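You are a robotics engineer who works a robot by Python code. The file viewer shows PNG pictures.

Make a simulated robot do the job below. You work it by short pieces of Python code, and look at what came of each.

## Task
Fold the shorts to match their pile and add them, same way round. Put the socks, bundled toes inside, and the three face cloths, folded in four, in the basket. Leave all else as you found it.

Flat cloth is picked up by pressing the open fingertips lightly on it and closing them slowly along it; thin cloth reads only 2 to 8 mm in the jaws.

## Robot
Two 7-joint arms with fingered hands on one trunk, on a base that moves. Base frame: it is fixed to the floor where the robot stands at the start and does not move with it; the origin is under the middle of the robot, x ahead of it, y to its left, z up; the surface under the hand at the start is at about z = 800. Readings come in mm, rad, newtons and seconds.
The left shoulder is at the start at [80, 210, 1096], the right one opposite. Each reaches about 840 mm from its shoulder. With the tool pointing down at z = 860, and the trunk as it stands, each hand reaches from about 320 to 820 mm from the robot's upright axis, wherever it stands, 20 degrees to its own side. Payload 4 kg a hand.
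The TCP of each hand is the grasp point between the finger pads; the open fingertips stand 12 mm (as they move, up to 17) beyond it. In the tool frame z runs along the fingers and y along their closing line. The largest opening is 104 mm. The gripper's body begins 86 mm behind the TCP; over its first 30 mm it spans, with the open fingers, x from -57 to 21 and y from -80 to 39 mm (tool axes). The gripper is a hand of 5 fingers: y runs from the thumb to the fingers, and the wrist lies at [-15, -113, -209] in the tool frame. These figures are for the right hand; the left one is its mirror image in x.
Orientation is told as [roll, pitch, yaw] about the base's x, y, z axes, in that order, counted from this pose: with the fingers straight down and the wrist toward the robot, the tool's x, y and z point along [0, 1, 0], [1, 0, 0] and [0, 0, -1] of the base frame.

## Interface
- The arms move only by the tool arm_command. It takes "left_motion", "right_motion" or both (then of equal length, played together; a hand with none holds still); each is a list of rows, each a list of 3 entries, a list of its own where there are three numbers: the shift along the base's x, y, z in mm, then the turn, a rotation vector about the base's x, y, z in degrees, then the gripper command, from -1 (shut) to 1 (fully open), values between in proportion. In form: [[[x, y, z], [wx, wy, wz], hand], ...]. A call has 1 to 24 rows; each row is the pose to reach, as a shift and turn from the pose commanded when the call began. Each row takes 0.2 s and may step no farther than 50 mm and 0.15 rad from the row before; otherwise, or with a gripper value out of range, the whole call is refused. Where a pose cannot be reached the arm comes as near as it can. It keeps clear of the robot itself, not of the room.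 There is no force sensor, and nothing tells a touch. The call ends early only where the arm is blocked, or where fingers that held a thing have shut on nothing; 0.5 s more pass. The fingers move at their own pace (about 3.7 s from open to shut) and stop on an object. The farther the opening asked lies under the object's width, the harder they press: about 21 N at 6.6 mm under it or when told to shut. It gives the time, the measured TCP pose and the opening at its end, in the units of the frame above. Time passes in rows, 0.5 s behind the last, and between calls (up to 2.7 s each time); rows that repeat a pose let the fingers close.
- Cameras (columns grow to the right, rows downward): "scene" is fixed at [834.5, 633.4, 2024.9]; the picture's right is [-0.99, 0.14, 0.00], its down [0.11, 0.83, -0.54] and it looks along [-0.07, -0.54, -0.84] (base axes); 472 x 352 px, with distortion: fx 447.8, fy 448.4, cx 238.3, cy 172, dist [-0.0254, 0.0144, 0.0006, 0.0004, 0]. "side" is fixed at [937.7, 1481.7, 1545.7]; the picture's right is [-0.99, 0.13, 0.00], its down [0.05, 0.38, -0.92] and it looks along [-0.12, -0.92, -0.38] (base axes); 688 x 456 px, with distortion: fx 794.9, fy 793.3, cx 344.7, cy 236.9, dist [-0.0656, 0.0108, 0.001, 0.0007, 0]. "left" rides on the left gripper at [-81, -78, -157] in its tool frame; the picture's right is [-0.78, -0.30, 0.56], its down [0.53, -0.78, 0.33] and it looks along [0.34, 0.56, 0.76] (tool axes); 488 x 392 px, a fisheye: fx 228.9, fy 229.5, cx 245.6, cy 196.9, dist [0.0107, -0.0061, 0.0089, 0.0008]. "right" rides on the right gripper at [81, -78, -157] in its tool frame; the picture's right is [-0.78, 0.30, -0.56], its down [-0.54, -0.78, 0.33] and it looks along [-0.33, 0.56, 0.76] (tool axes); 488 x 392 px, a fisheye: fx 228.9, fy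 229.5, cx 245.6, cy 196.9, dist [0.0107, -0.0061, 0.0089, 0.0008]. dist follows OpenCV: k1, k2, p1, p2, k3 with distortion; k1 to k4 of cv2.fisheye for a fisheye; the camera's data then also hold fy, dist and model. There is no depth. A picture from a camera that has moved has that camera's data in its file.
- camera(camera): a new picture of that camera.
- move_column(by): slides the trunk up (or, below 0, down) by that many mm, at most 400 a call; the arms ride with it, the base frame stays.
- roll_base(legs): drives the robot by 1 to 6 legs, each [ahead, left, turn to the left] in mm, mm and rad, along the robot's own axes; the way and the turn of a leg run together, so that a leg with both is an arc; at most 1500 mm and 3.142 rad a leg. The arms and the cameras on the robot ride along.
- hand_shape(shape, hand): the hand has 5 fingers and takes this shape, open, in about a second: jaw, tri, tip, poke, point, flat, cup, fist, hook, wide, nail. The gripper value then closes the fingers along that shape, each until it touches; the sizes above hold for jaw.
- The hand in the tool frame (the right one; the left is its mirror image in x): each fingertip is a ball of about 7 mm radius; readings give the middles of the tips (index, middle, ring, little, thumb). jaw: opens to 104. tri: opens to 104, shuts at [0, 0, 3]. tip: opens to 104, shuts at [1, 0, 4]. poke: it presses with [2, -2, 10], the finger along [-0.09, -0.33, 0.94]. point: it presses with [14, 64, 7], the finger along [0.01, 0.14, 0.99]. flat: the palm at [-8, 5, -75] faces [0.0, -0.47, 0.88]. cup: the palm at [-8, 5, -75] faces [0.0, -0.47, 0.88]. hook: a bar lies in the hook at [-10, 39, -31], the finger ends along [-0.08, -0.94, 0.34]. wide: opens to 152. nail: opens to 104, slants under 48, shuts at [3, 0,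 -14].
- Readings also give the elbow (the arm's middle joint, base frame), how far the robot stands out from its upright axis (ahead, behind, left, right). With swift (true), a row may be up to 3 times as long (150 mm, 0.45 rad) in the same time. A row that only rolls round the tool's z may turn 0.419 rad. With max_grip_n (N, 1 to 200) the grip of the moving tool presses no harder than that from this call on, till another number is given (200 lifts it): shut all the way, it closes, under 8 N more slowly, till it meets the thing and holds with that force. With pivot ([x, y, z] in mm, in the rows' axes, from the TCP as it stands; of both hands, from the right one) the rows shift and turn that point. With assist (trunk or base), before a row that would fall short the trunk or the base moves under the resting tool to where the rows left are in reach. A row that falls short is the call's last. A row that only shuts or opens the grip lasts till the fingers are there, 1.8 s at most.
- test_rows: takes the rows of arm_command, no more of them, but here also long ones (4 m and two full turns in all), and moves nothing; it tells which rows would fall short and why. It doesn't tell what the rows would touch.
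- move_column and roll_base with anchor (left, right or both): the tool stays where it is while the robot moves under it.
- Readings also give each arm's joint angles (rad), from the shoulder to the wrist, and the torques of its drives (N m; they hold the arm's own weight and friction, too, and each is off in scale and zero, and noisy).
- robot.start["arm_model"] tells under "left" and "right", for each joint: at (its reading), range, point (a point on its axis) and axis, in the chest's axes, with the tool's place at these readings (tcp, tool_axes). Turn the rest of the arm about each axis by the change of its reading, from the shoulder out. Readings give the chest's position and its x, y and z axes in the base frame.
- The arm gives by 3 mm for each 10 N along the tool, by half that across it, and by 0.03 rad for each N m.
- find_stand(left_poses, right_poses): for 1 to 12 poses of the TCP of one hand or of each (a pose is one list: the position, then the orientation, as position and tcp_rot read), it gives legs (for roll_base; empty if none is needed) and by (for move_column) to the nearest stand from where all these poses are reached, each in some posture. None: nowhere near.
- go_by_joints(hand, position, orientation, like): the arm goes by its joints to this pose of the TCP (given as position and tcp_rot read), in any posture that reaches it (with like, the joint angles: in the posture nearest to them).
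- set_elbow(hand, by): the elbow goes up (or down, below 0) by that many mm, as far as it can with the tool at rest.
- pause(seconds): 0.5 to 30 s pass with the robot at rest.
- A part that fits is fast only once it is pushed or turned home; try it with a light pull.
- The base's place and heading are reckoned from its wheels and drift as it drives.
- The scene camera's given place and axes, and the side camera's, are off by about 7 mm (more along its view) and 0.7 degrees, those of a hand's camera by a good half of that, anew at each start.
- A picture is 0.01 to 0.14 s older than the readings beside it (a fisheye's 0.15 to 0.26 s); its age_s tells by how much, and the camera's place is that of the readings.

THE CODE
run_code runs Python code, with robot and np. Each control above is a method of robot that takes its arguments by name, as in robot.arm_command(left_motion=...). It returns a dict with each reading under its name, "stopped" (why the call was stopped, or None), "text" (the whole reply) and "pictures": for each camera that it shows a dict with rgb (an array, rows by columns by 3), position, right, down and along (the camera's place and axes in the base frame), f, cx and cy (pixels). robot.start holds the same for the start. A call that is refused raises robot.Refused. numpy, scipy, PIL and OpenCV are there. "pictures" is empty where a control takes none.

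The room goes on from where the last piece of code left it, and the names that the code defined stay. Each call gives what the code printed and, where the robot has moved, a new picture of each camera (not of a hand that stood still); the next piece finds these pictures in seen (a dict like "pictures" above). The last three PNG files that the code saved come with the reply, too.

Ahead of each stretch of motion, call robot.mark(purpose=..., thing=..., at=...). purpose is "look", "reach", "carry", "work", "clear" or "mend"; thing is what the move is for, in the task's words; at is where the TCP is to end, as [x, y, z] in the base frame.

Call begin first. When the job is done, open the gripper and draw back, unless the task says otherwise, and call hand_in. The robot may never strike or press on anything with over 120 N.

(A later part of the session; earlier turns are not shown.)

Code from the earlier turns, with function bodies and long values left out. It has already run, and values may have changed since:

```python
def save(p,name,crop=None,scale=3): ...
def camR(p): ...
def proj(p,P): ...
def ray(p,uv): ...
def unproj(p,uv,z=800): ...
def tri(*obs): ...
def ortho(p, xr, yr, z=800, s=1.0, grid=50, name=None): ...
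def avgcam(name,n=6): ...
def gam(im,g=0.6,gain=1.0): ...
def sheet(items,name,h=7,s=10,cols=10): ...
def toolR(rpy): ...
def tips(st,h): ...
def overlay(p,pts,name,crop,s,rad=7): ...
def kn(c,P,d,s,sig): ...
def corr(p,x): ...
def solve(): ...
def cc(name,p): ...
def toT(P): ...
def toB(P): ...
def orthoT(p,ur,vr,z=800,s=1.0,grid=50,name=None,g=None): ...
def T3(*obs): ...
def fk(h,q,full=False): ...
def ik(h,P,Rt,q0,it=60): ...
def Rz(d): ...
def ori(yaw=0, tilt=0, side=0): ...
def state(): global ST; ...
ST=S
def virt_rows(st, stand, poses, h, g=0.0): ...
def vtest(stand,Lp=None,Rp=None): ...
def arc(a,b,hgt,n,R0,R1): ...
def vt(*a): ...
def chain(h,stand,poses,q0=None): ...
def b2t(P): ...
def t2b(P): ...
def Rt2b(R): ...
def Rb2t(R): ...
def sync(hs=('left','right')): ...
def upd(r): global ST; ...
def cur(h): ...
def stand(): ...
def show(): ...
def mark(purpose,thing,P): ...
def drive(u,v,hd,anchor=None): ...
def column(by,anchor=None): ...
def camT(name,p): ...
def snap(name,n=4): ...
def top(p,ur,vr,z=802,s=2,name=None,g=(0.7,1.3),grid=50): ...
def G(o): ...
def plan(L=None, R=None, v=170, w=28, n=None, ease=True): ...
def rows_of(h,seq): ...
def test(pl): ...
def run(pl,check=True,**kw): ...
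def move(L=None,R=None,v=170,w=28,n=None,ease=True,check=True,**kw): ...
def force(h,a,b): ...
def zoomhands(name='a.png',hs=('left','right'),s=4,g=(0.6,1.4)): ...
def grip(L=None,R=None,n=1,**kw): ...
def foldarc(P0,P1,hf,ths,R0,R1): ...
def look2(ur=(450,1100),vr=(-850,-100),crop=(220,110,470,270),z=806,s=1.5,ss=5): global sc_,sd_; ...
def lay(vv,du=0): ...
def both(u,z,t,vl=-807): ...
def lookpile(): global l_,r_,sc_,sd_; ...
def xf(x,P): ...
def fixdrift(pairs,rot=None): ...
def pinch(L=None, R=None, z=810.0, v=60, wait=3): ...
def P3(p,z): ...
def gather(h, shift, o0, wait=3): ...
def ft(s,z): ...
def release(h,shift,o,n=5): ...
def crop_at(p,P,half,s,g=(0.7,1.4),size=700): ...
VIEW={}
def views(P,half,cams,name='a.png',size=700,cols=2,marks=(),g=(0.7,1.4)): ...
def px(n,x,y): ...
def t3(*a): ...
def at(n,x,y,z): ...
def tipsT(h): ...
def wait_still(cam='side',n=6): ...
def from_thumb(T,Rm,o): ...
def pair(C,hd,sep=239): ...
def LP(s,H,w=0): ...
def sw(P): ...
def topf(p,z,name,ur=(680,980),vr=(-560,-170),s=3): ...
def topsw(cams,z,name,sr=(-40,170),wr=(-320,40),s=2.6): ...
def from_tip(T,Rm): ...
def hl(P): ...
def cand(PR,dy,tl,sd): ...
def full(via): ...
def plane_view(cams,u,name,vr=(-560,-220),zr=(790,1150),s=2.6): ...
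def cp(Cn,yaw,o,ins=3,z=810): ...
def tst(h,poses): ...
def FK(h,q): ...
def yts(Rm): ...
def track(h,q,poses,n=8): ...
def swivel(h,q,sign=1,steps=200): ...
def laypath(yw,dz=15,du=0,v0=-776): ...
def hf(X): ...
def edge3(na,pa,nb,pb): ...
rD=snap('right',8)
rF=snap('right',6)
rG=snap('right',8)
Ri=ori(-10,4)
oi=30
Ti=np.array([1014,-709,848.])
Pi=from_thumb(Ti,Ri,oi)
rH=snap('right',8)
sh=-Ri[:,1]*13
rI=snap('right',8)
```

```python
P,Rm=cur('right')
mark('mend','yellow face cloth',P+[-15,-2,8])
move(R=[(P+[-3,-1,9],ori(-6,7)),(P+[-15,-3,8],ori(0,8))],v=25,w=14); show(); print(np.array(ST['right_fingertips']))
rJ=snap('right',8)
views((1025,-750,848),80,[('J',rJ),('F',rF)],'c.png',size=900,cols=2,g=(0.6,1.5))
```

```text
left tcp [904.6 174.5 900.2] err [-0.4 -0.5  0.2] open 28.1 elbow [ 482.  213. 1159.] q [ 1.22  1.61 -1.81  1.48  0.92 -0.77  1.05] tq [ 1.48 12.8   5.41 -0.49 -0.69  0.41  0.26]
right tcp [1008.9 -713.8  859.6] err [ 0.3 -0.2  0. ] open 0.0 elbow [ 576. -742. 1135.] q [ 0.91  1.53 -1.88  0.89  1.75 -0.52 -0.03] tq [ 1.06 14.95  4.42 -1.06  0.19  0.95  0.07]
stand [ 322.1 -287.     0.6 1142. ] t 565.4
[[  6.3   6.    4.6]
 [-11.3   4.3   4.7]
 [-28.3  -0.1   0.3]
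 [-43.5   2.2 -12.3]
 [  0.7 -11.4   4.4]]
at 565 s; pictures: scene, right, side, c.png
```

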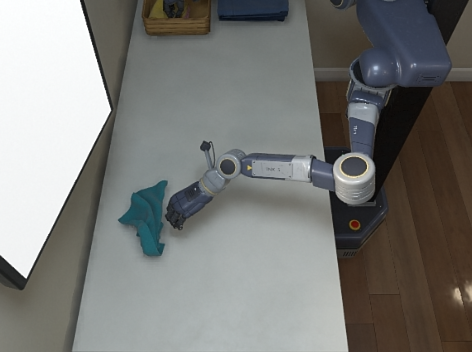

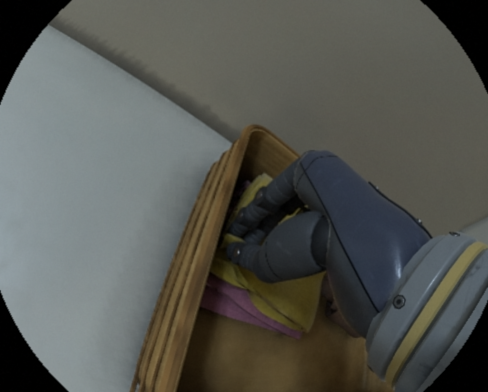

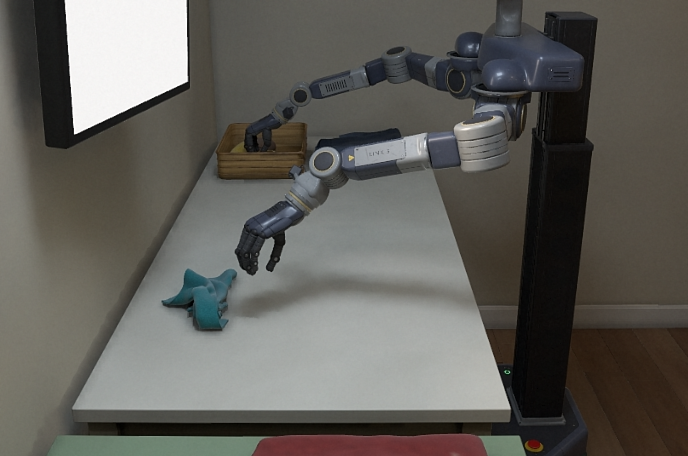

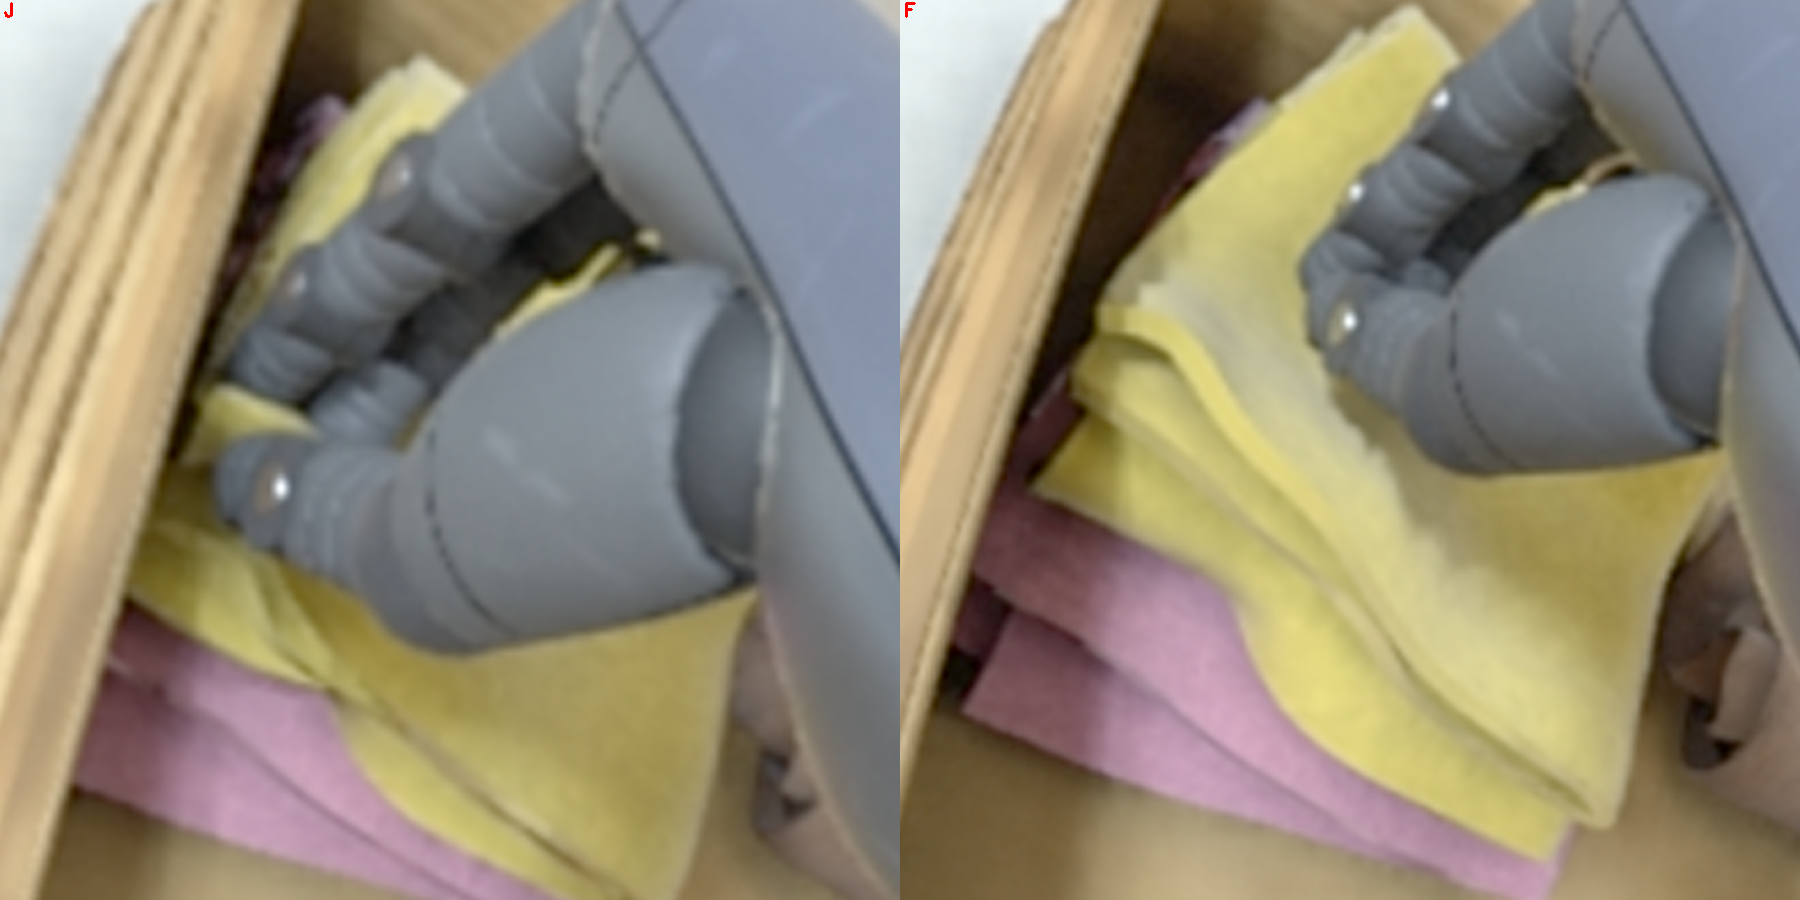

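```python
P,Rm=cur('right')
mark('clear','yellow face cloth',(1000,-780,925))
pl={'right':[(P+[-4,0,0],Rm,-1.0)]+[(P+[-4,0,0]-Rm[:,1]*14*k+[0,0,2*k],Rm,G(28*k)) for k in (0.25,0.5,0.75,1,1)]}
run(pl,check=False,max_grip_n=200)
move(R=[(P+[-17,-8,30],ori(-2,8),30),((1000,-780,925),ori(-8,9),32)],v=90); show()
rK=snap('right',8)
views((1030,-770,840),105,[('K',rK),('D',rD)],'c.png',size=900,cols=2,g=(0.6,1.5))
top(rK,(900,1140),(-900,-670),z=845,s=4,name='d.png',grid=20,g=(0.6,1.5));
```

```text
left tcp [904.6 174.3 900.3] err [-0.4 -0.7  0.3] open 28.1 elbow [ 482.  213. 1159.] q [ 1.22  1.61 -1.81  1.48  0.92 -0.77  1.05] tq [ 1.79 13.04  5.41 -0.35 -0.64  0.39  0.29]
right tcp [ 999.6 -780.3  925. ] err [-0.4 -0.3 -0. ] open 31.7 elbow [ 555. -755. 1166.] q [ 0.99  1.63 -1.83  0.87  1.79 -0.61  0.01] tq [ 0.85 16.3   3.77 -1.2  -0.03  1.2   0.1 ]
stand [ 322.1 -287.     0.6 1141.8] t 568.8
at 569 s; pictures: scene, right, side, c.png, d.png
```

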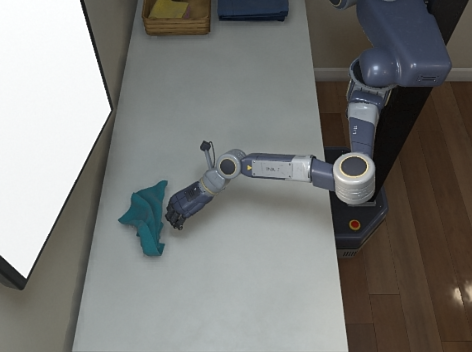

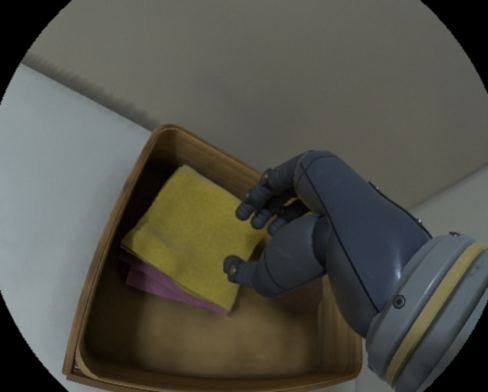

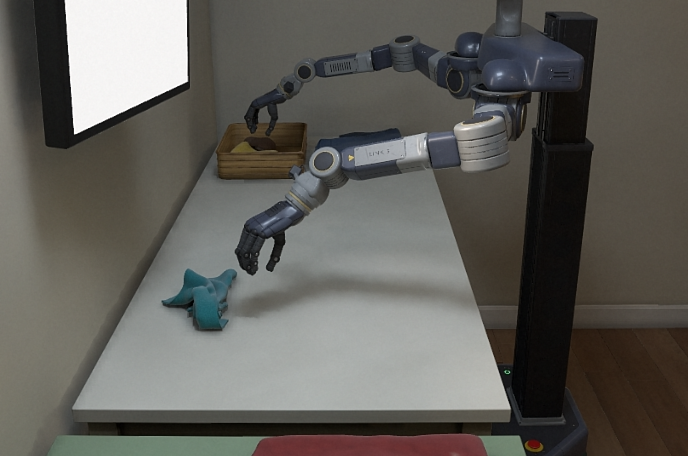

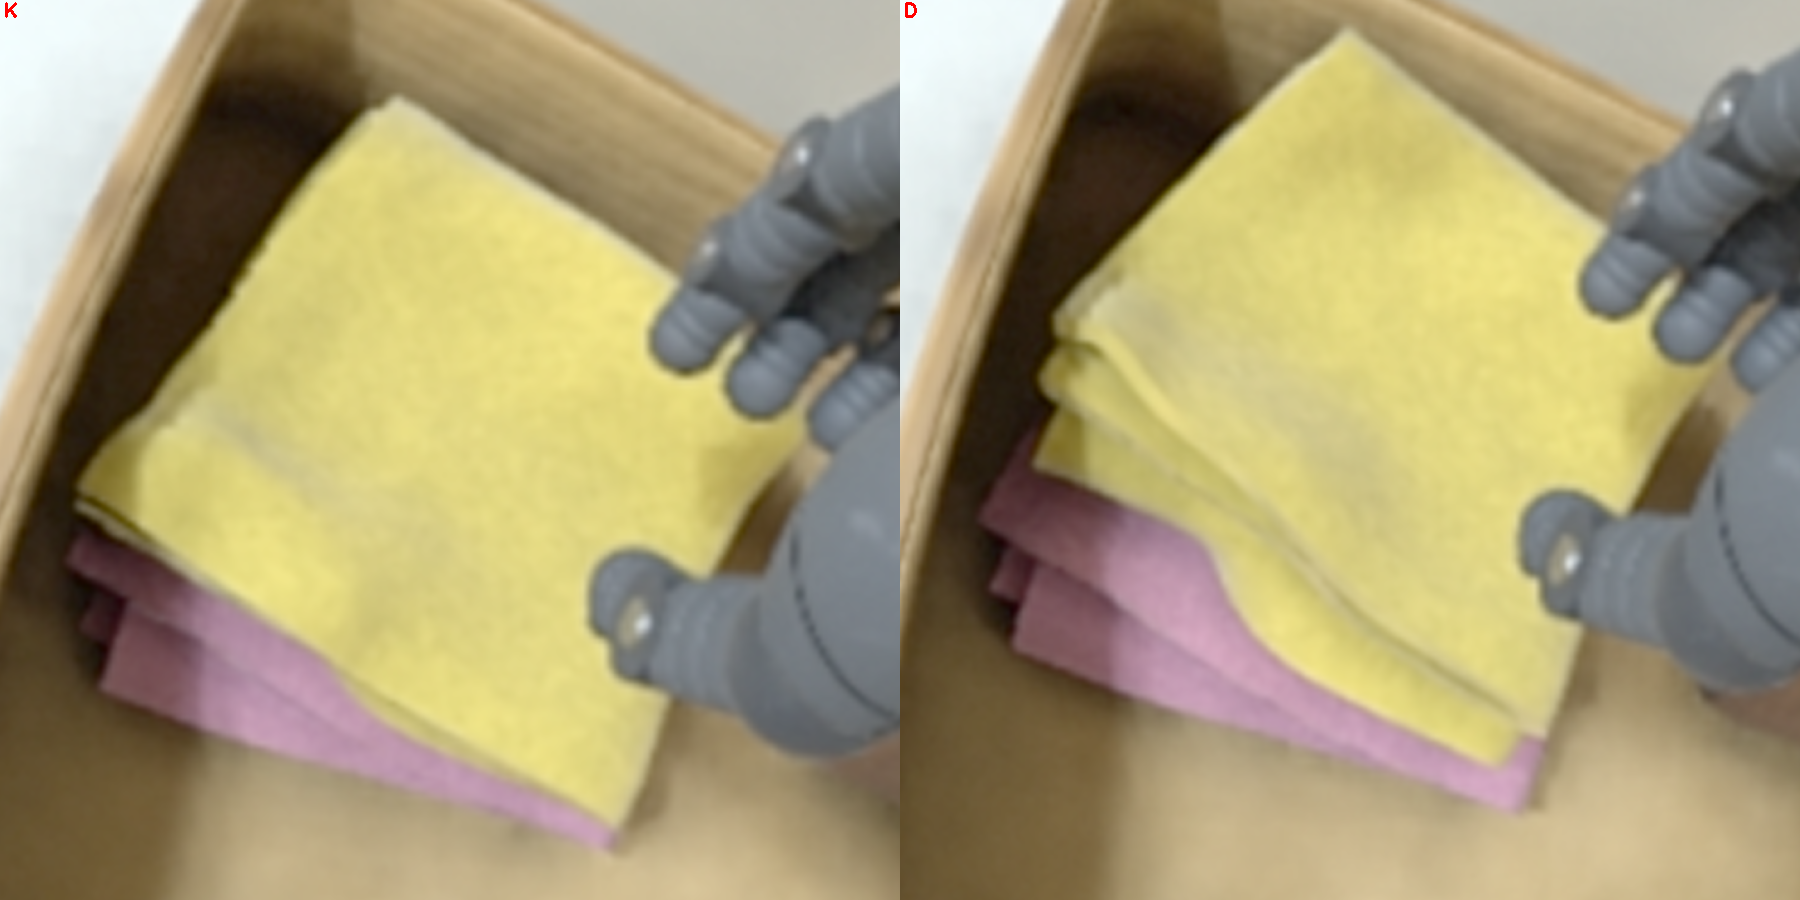

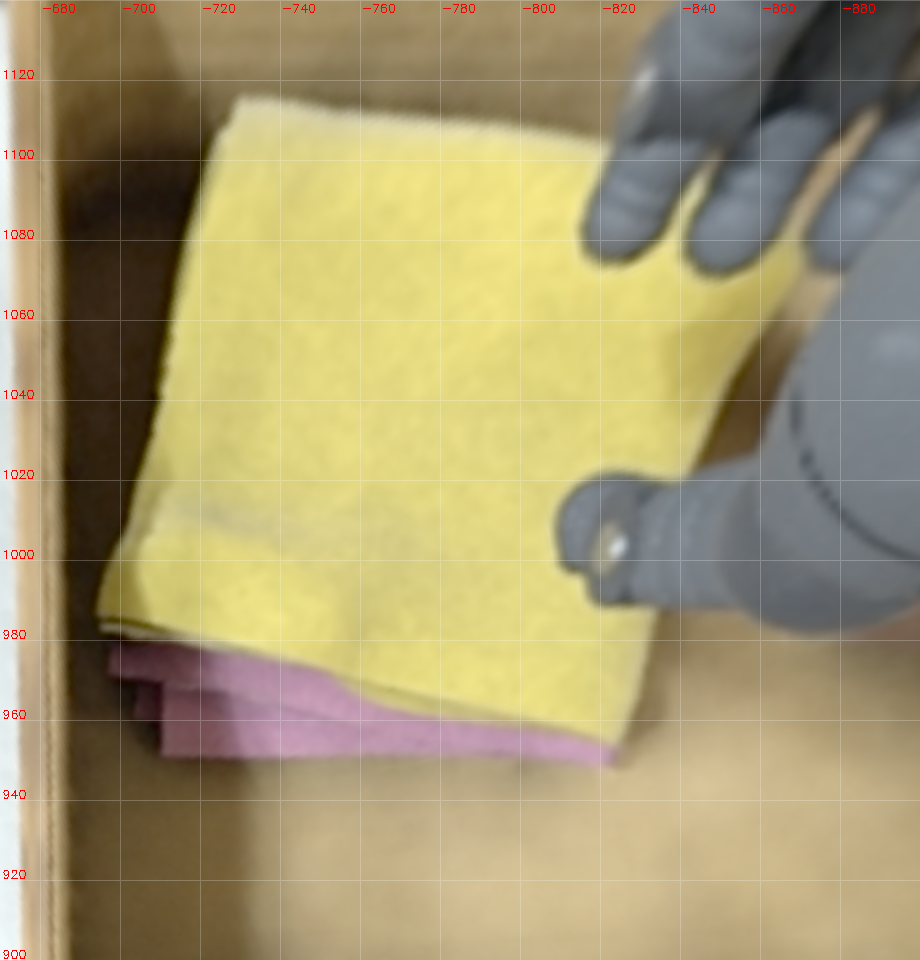

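```python
cams=[(n,snap(n,10)) for n in ('left','side','scene')]; TC=dict(cams)
views((990,205,810),70,cams,'a.png',size=660,cols=3,g=(0.6,1.6))
V1=dict(VIEW)
views((1015,45,810),70,cams,'b.png',size=660,cols=3,g=(0.6,1.6))
views((1070,140,815),70,cams,'c.png',size=660,cols=3,g=(0.6,1.6))
```

```text
at 569 s; pictures: a.png, b.png, c.png
```

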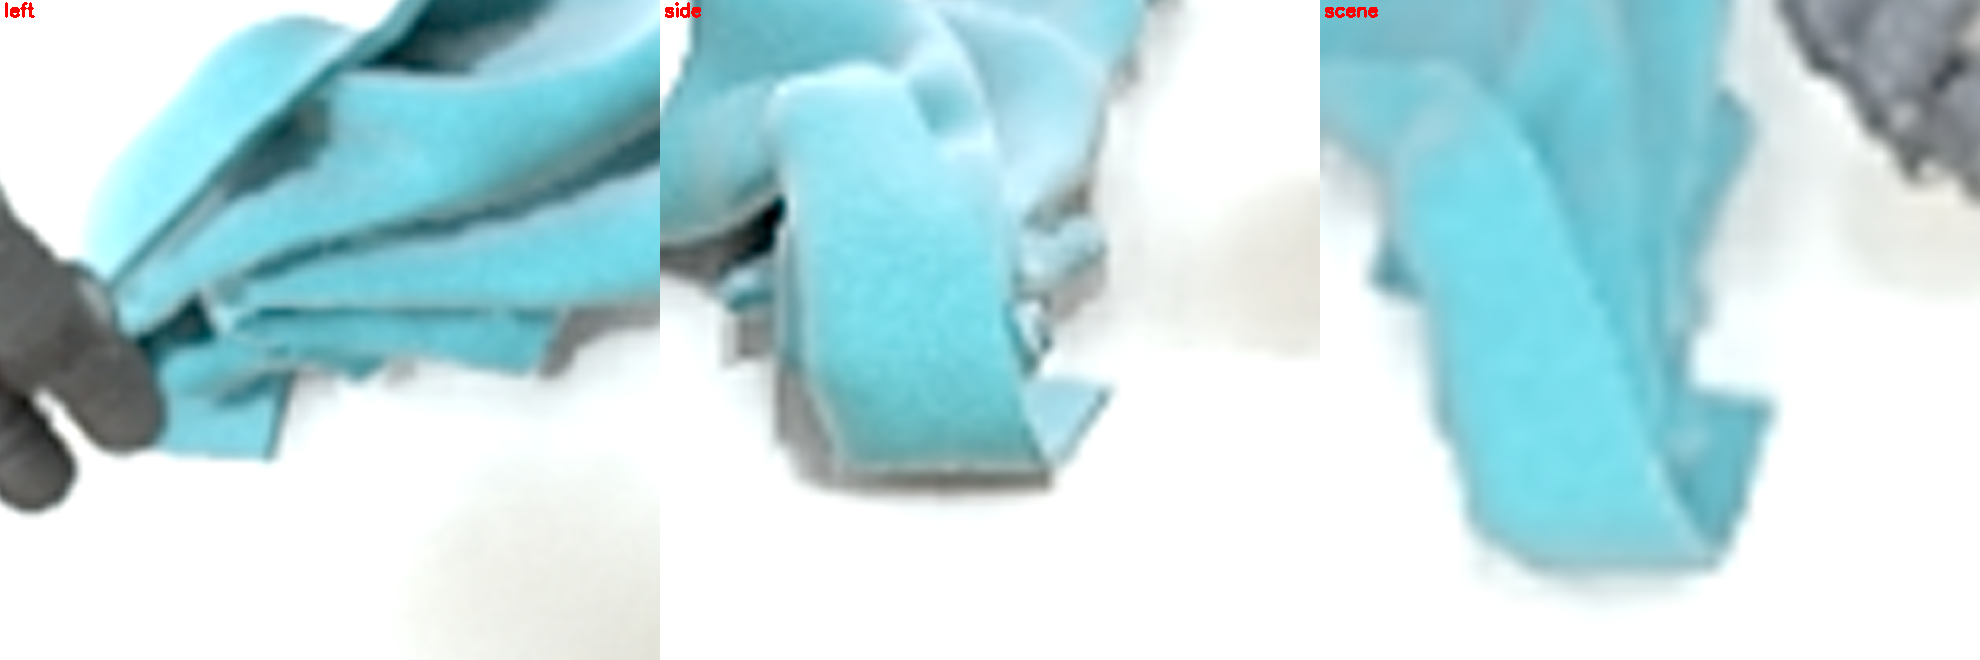

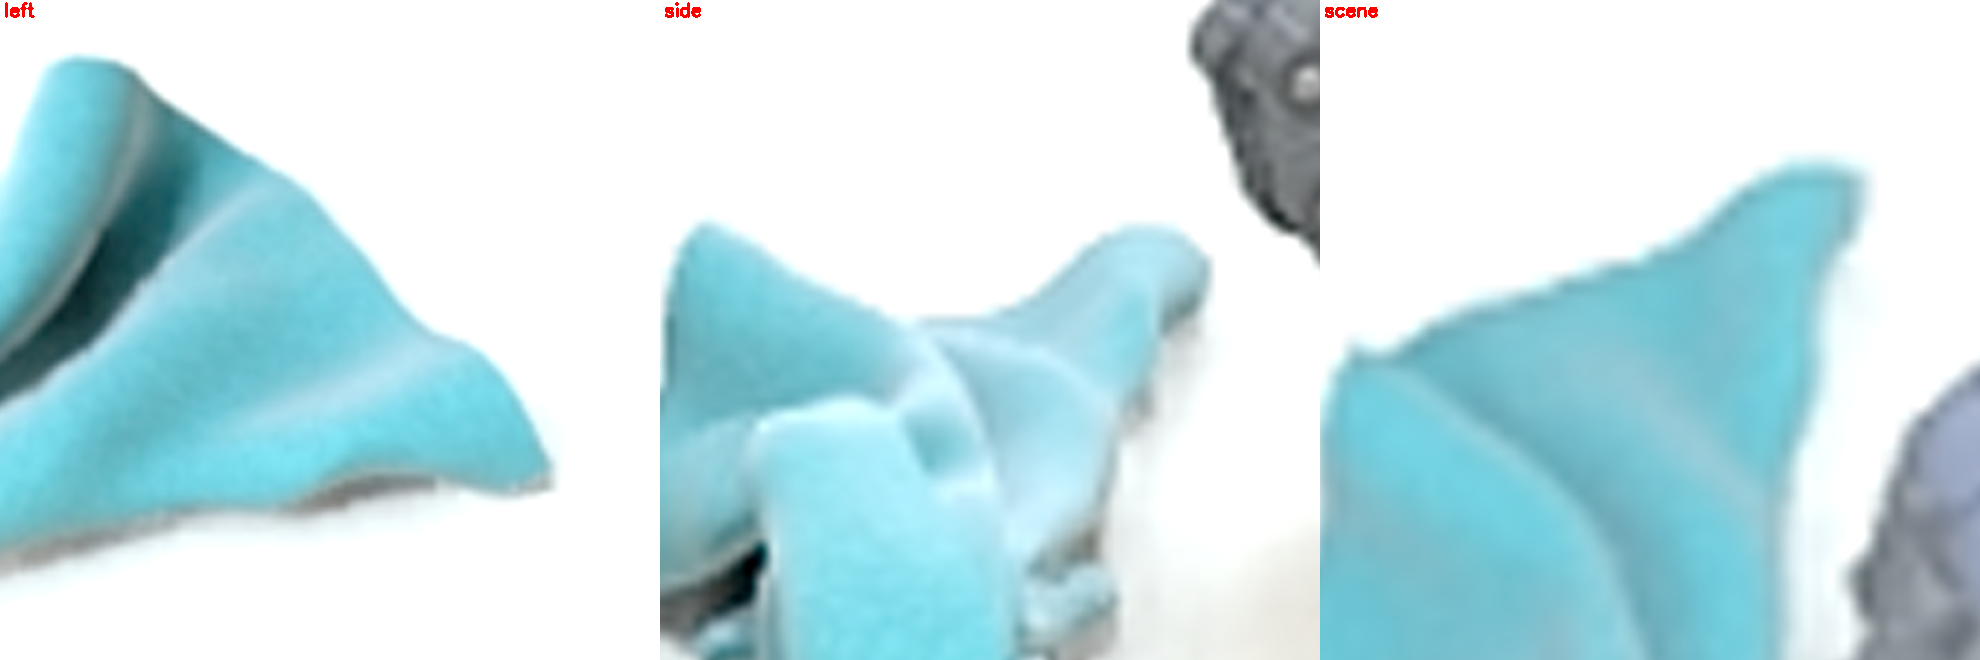

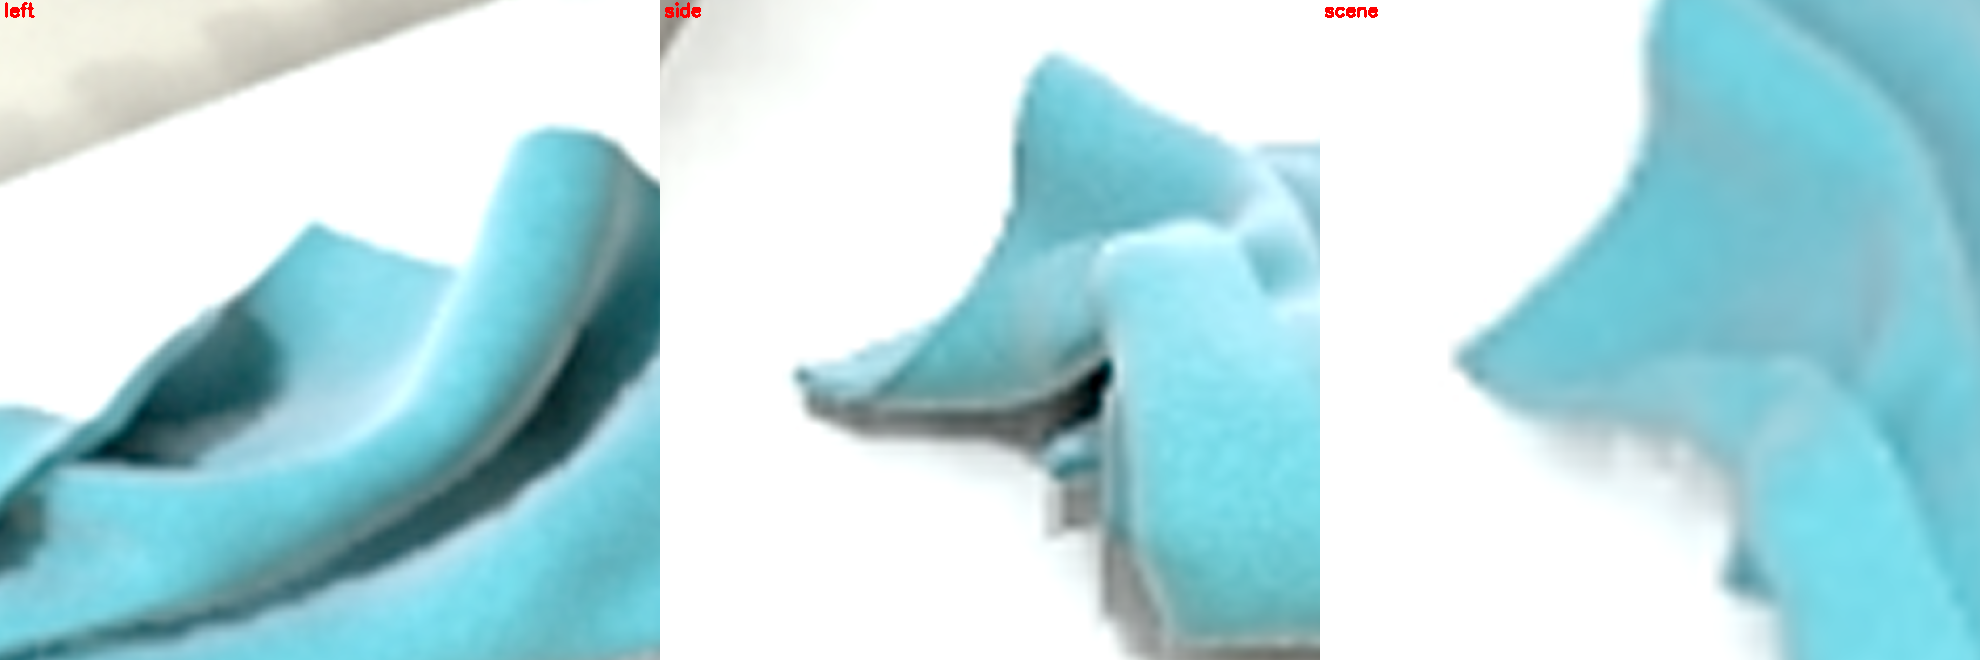

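```python
views((1000,20,808),40,cams,'b.png',size=660,cols=3,g=(0.9,1.3))
```

```text
at 569 s; pictures: b.png
```

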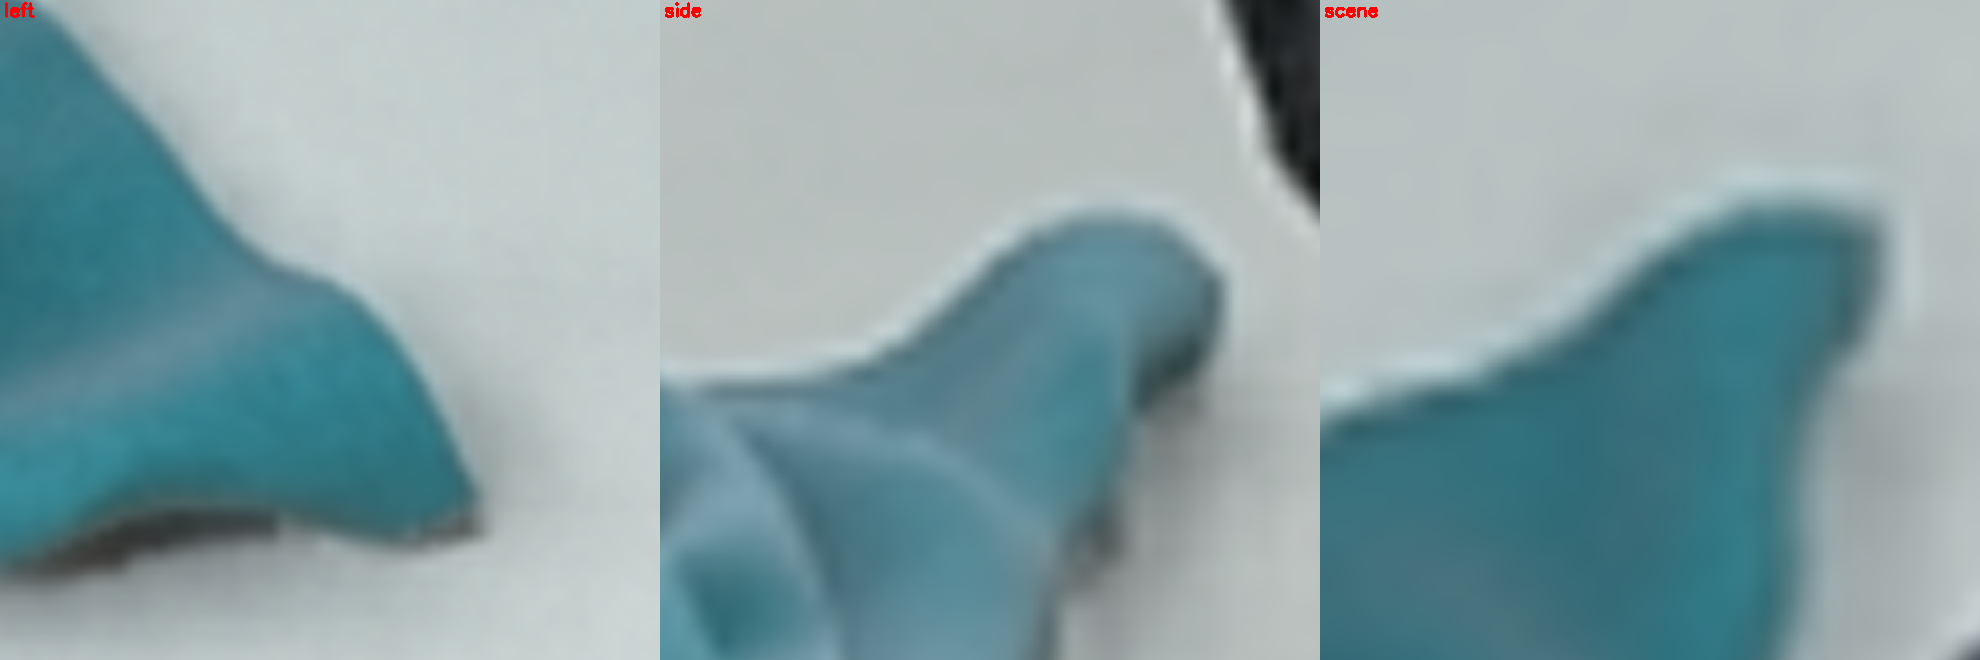

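```python
print(t3(('left',476,500),('side',1222,280),('scene',1880,215)))
print(t3(('left',345,290),('side',1110,212),('scene',1770,208)))
print(at('left',476,500,805),at('left',395,545,802),at('left',235,245,803),at('left',0,570,803))
RA=ori(52,5); TA=np.array([982,1,806.5]); PA=from_thumb(TA,RA,32); print(PA)
Lw=[((935,100,890),ori(38,8),32),(PA+[-10,0,55],ori(50,6),32),(PA+[-2,-2,32],RA,32)]
Rw=[((960,-740,975),ori(-8,14),32),((850,-600,1000),ori(-12,22),34),((790,-500,1000),ori(-15,25),34)]
pl=plan(L=Lw,R=Rw,v=170,w=28); print(len(pl['left']),test(pl))
print(tst('left',[(a,b) for a,b,c in Lw]+[(PA,RA),((900,-60,950),ori(40,15)),((800,-170,1100),ori(30,30)),((790,-190,1230),ori(25,40))]))
```

```text
(array([973.5,   8.3, 810.6]), [1.6, 1.2, 2.4])
(array([985.7,  18.9, 827.6]), [4.8, 4.2, 4.4])
[977.    8.7 805. ] [975.5  18.6 802. ] [1017.7   27.4  803. ] [982.2  64.  803. ]
[996.56  19.63 811.58]
13 every row is in reach
every row is in reach
at 569 s; pictures: scene, side
```

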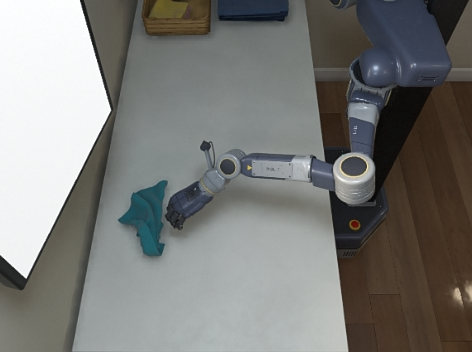

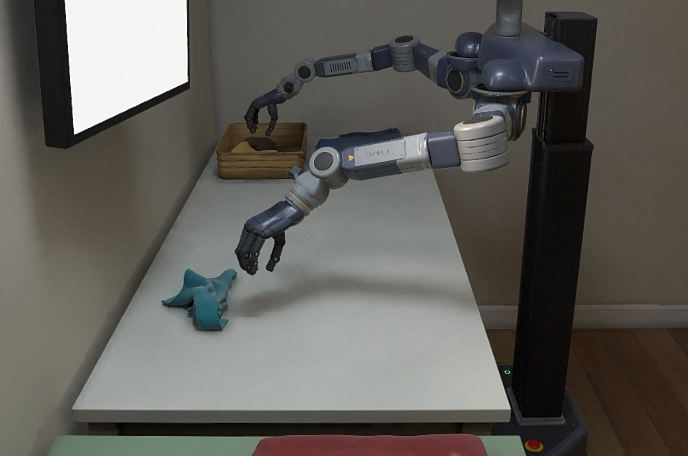

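```python
RA=ori(50,5); TA=np.array([969,1.5,806.5]); PA=from_thumb(TA,RA,32); print(PA)
Lw=[((932,100,890),ori(38,8),32),(PA+[-10,0,58],ori(48,6),32),(PA+[-2,-2,32],RA,32)]
mark('reach','teal face cloth',PA)
move(L=Lw,R=Rw,v=170,w=28); show()
l_=snap('left',8); sd=snap('side',6); r_=snap('right',6)
views((990,20,812),50,[('left',l_),('L0',TC['left']),('side',sd),('right',r_)],'a.png',size=700,g=(0.8,1.4),marks=[(974.5,8.5,809)])
print(np.array(tipsT('left')).round(1))
```

```text
[984.2   19.61 811.58]
left tcp [981.6  17.6 843.9] err [-0.6 -0.1  0.3] open 29.7 elbow [ 645.   96. 1115.] q [ 0.53  1.47 -1.78  1.08  0.83 -1.3   1.62] tq [ 1.41 15.51  4.25 -0.07 -0.92 -0.08  0.27]
right tcp [ 789.9 -500.5 1000.2] err [-0.1 -0.5  0.2] open 34.0 elbow [ 543. -762. 1130.] q [ 1.03  1.54 -1.54  2.34  0.48 -1.6   1.54] tq [ 1.    7.79  3.13  0.03 -1.28  0.27  0.1 ]
stand [ 322.1 -287.     0.6 1140.5] t 573.1
[[1001.2   31.7  841.4]
 [ 988.6   42.8  841.9]
 [ 974.2   53.3  845.6]
 [ 964.6   62.8  858.6]
 [ 966.8   -0.7  839. ]]
at 573 s; pictures: scene, right, left, side, a.png
```

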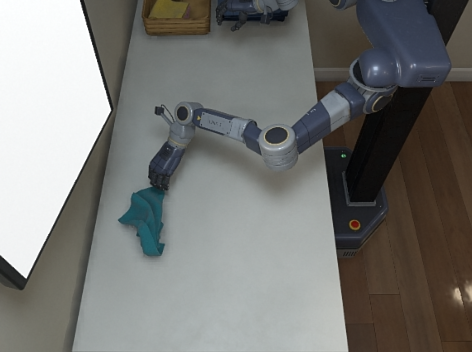

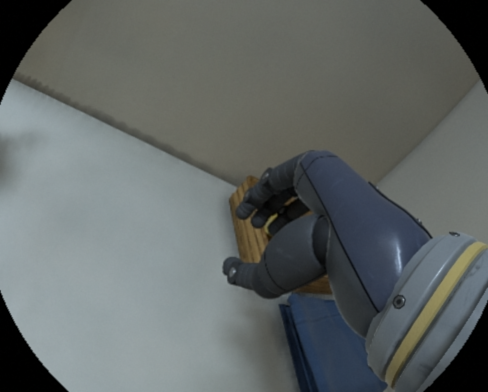

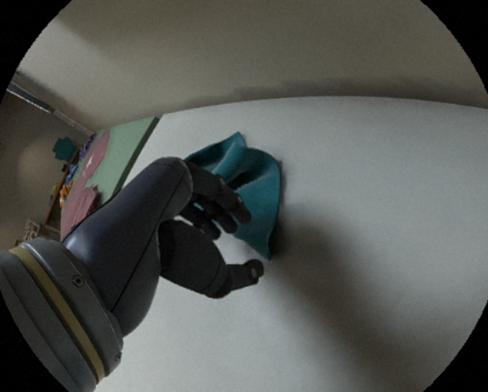

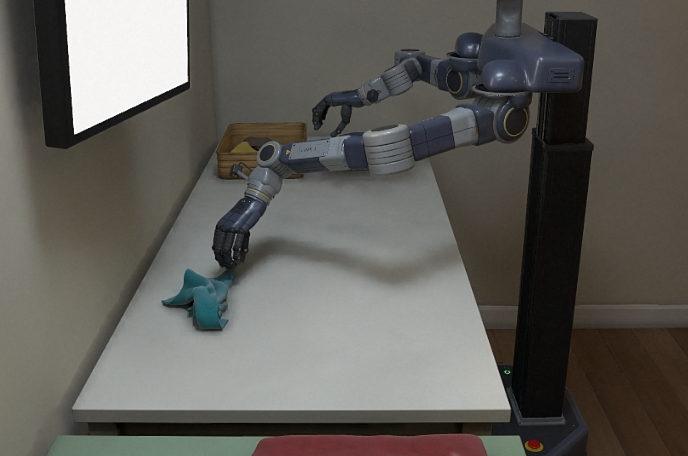

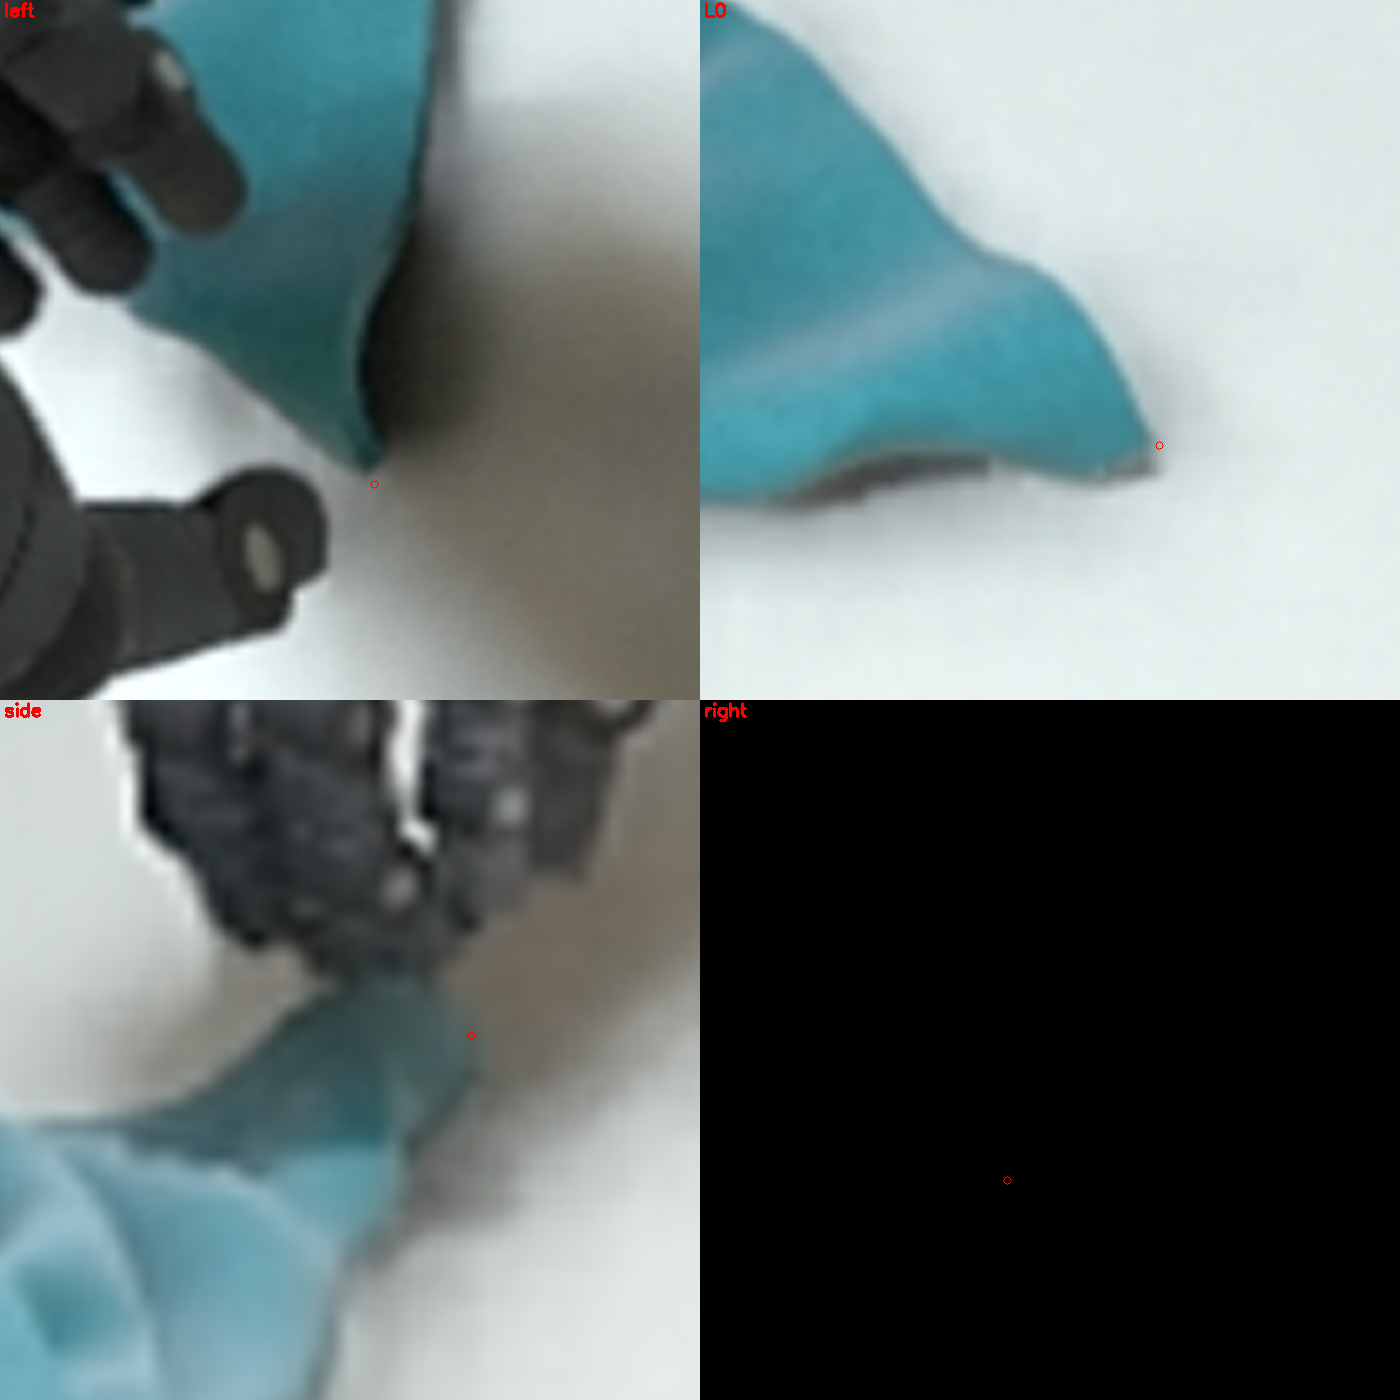

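```python
print(t3(('left',372,470),('L0',1152,455)))
RA=ori(49,5); TA=np.array([970.5,2,806.5]); PA=from_thumb(TA,RA,32)
mark('reach','teal face cloth',PA); s0=dict(ST)
move(L=[(PA+[0,0,14],RA,32),(PA,RA,32)],v=50); show()
print(np.array(tipsT('left')).round(1),force('left',s0,ST).round(1))
l_=snap('left',8); sd=snap('side',6)
views(PA,45,[('left',l_),('side',sd)],'a.png',size=800,g=(0.7,1.4))
```

```text
(array([975.2,  10.1, 807.4]), [1.0, 1.0])
left tcp [985.6  20.2 814.8] err [-0.5  0.3  3.2] open 30.7 elbow [ 646.   91. 1097.] q [ 0.52  1.41 -1.8   1.02  0.78 -1.23  1.62] tq [ 1.09 11.96  2.83 -0.32 -0.28 -0.03  0.2 ]
right tcp [ 789.1 -501.  1000.5] err [-0.9 -1.   0.5] open 34.0 elbow [ 543. -762. 1130.] q [ 1.03  1.54 -1.54  2.34  0.48 -1.6   1.54] tq [ 0.61  8.01  3.2  -0.27 -1.25  0.32  0.15]
stand [ 322.1 -287.     0.6 1140.7] t 574.4
[[1005.3   34.   812.3]
 [ 991.6   44.4  812.7]
 [ 978.6   56.   816.6]
 [ 969.2   65.7  829.5]
 [ 970.5    2.2  809.8]] [-1.9 -0.1  7.4]
at 574 s; pictures: scene, left, side, a.png
```

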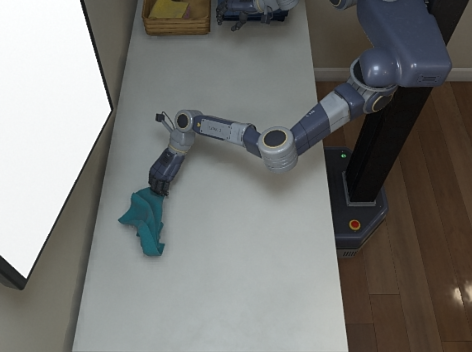

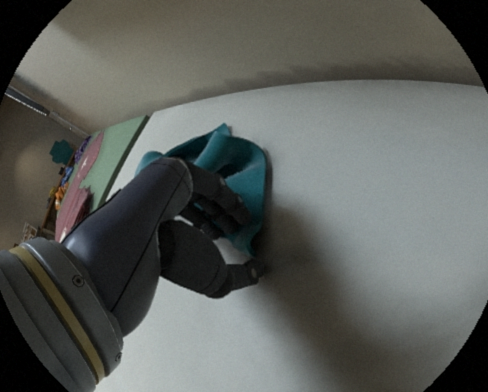

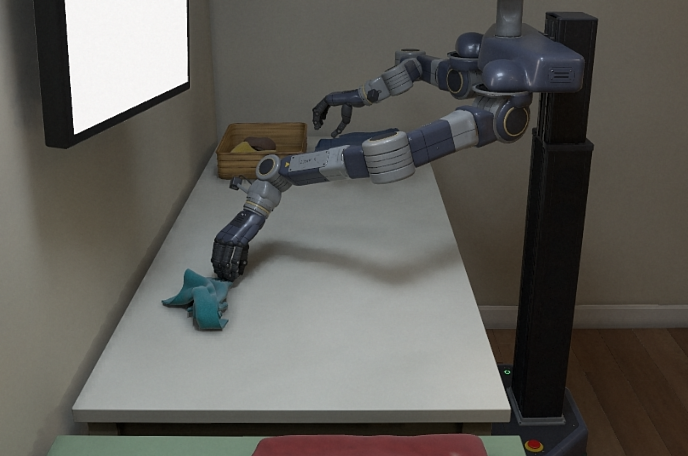

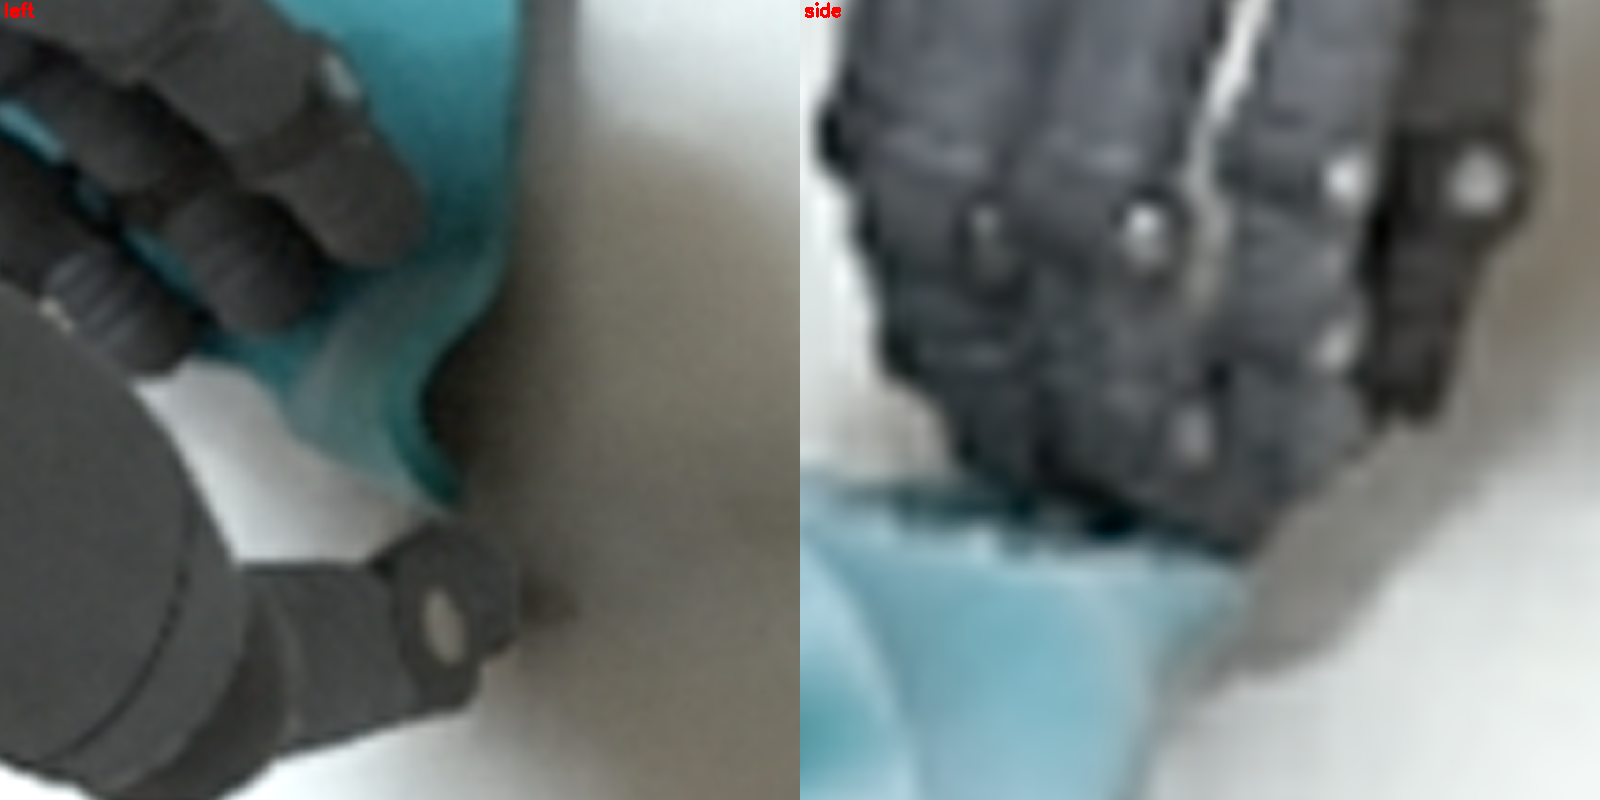

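```python
run({'left':gather('left',(0,0,0),32,wait=2)},check=False); print(ST['left_opening'],np.array(ST['left_fingertips']))
mark('carry','teal face cloth',(790,-190,1225))
move(L=[(PA+[-1,0,15],RA),(PA+[-14,-6,62],ori(47,9))],v=55); show(); print(np.array(ST['left_fingertips']))
PL,_=cur('left')
l_=snap('left',6); sd=snap('side',6); sc=snap('scene',6)
views(PL-[0,0,10],50,[('left',l_),('side',sd),('scene',sc)],'a.png',size=660,cols=3,g=(0.7,1.4))
```

```text
8.6 [[ -7.6  12.    4.7]
 [ 10.8  10.3   3.2]
 [ 27.4   6.3  -0.4]
 [ 42.1   9.4 -12.2]
 [ -1.9  -3.2  -0.5]]
left tcp [971.5  14.2 874.1] err [-0.6  0.4  0.5] open 5.0 elbow [ 636.  109. 1133.] q [ 0.59  1.52 -1.79  1.23  0.78 -1.33  1.66] tq [ 1.07 14.46  4.17 -0.1  -0.89 -0.06  0.33]
right tcp [ 789.9 -500.5 1000.1] err [-0.1 -0.5  0.1] open 34.0 elbow [ 543. -762. 1130.] q [ 1.03  1.53 -1.55  2.34  0.48 -1.6   1.54] tq [ 0.6   9.13  3.74  0.2  -1.12  0.07  0.07]
stand [ 322.1 -287.     0.6 1141.5] t 579.3
[[ -5.4  12.1   4.8]
 [  9.6   9.6   3.8]
 [ 27.    4.8   0.4]
 [ 42.1   6.5 -12. ]
 [ -1.4  -3.4   1.2]]
at 579 s; pictures: scene, left, side, a.png
```

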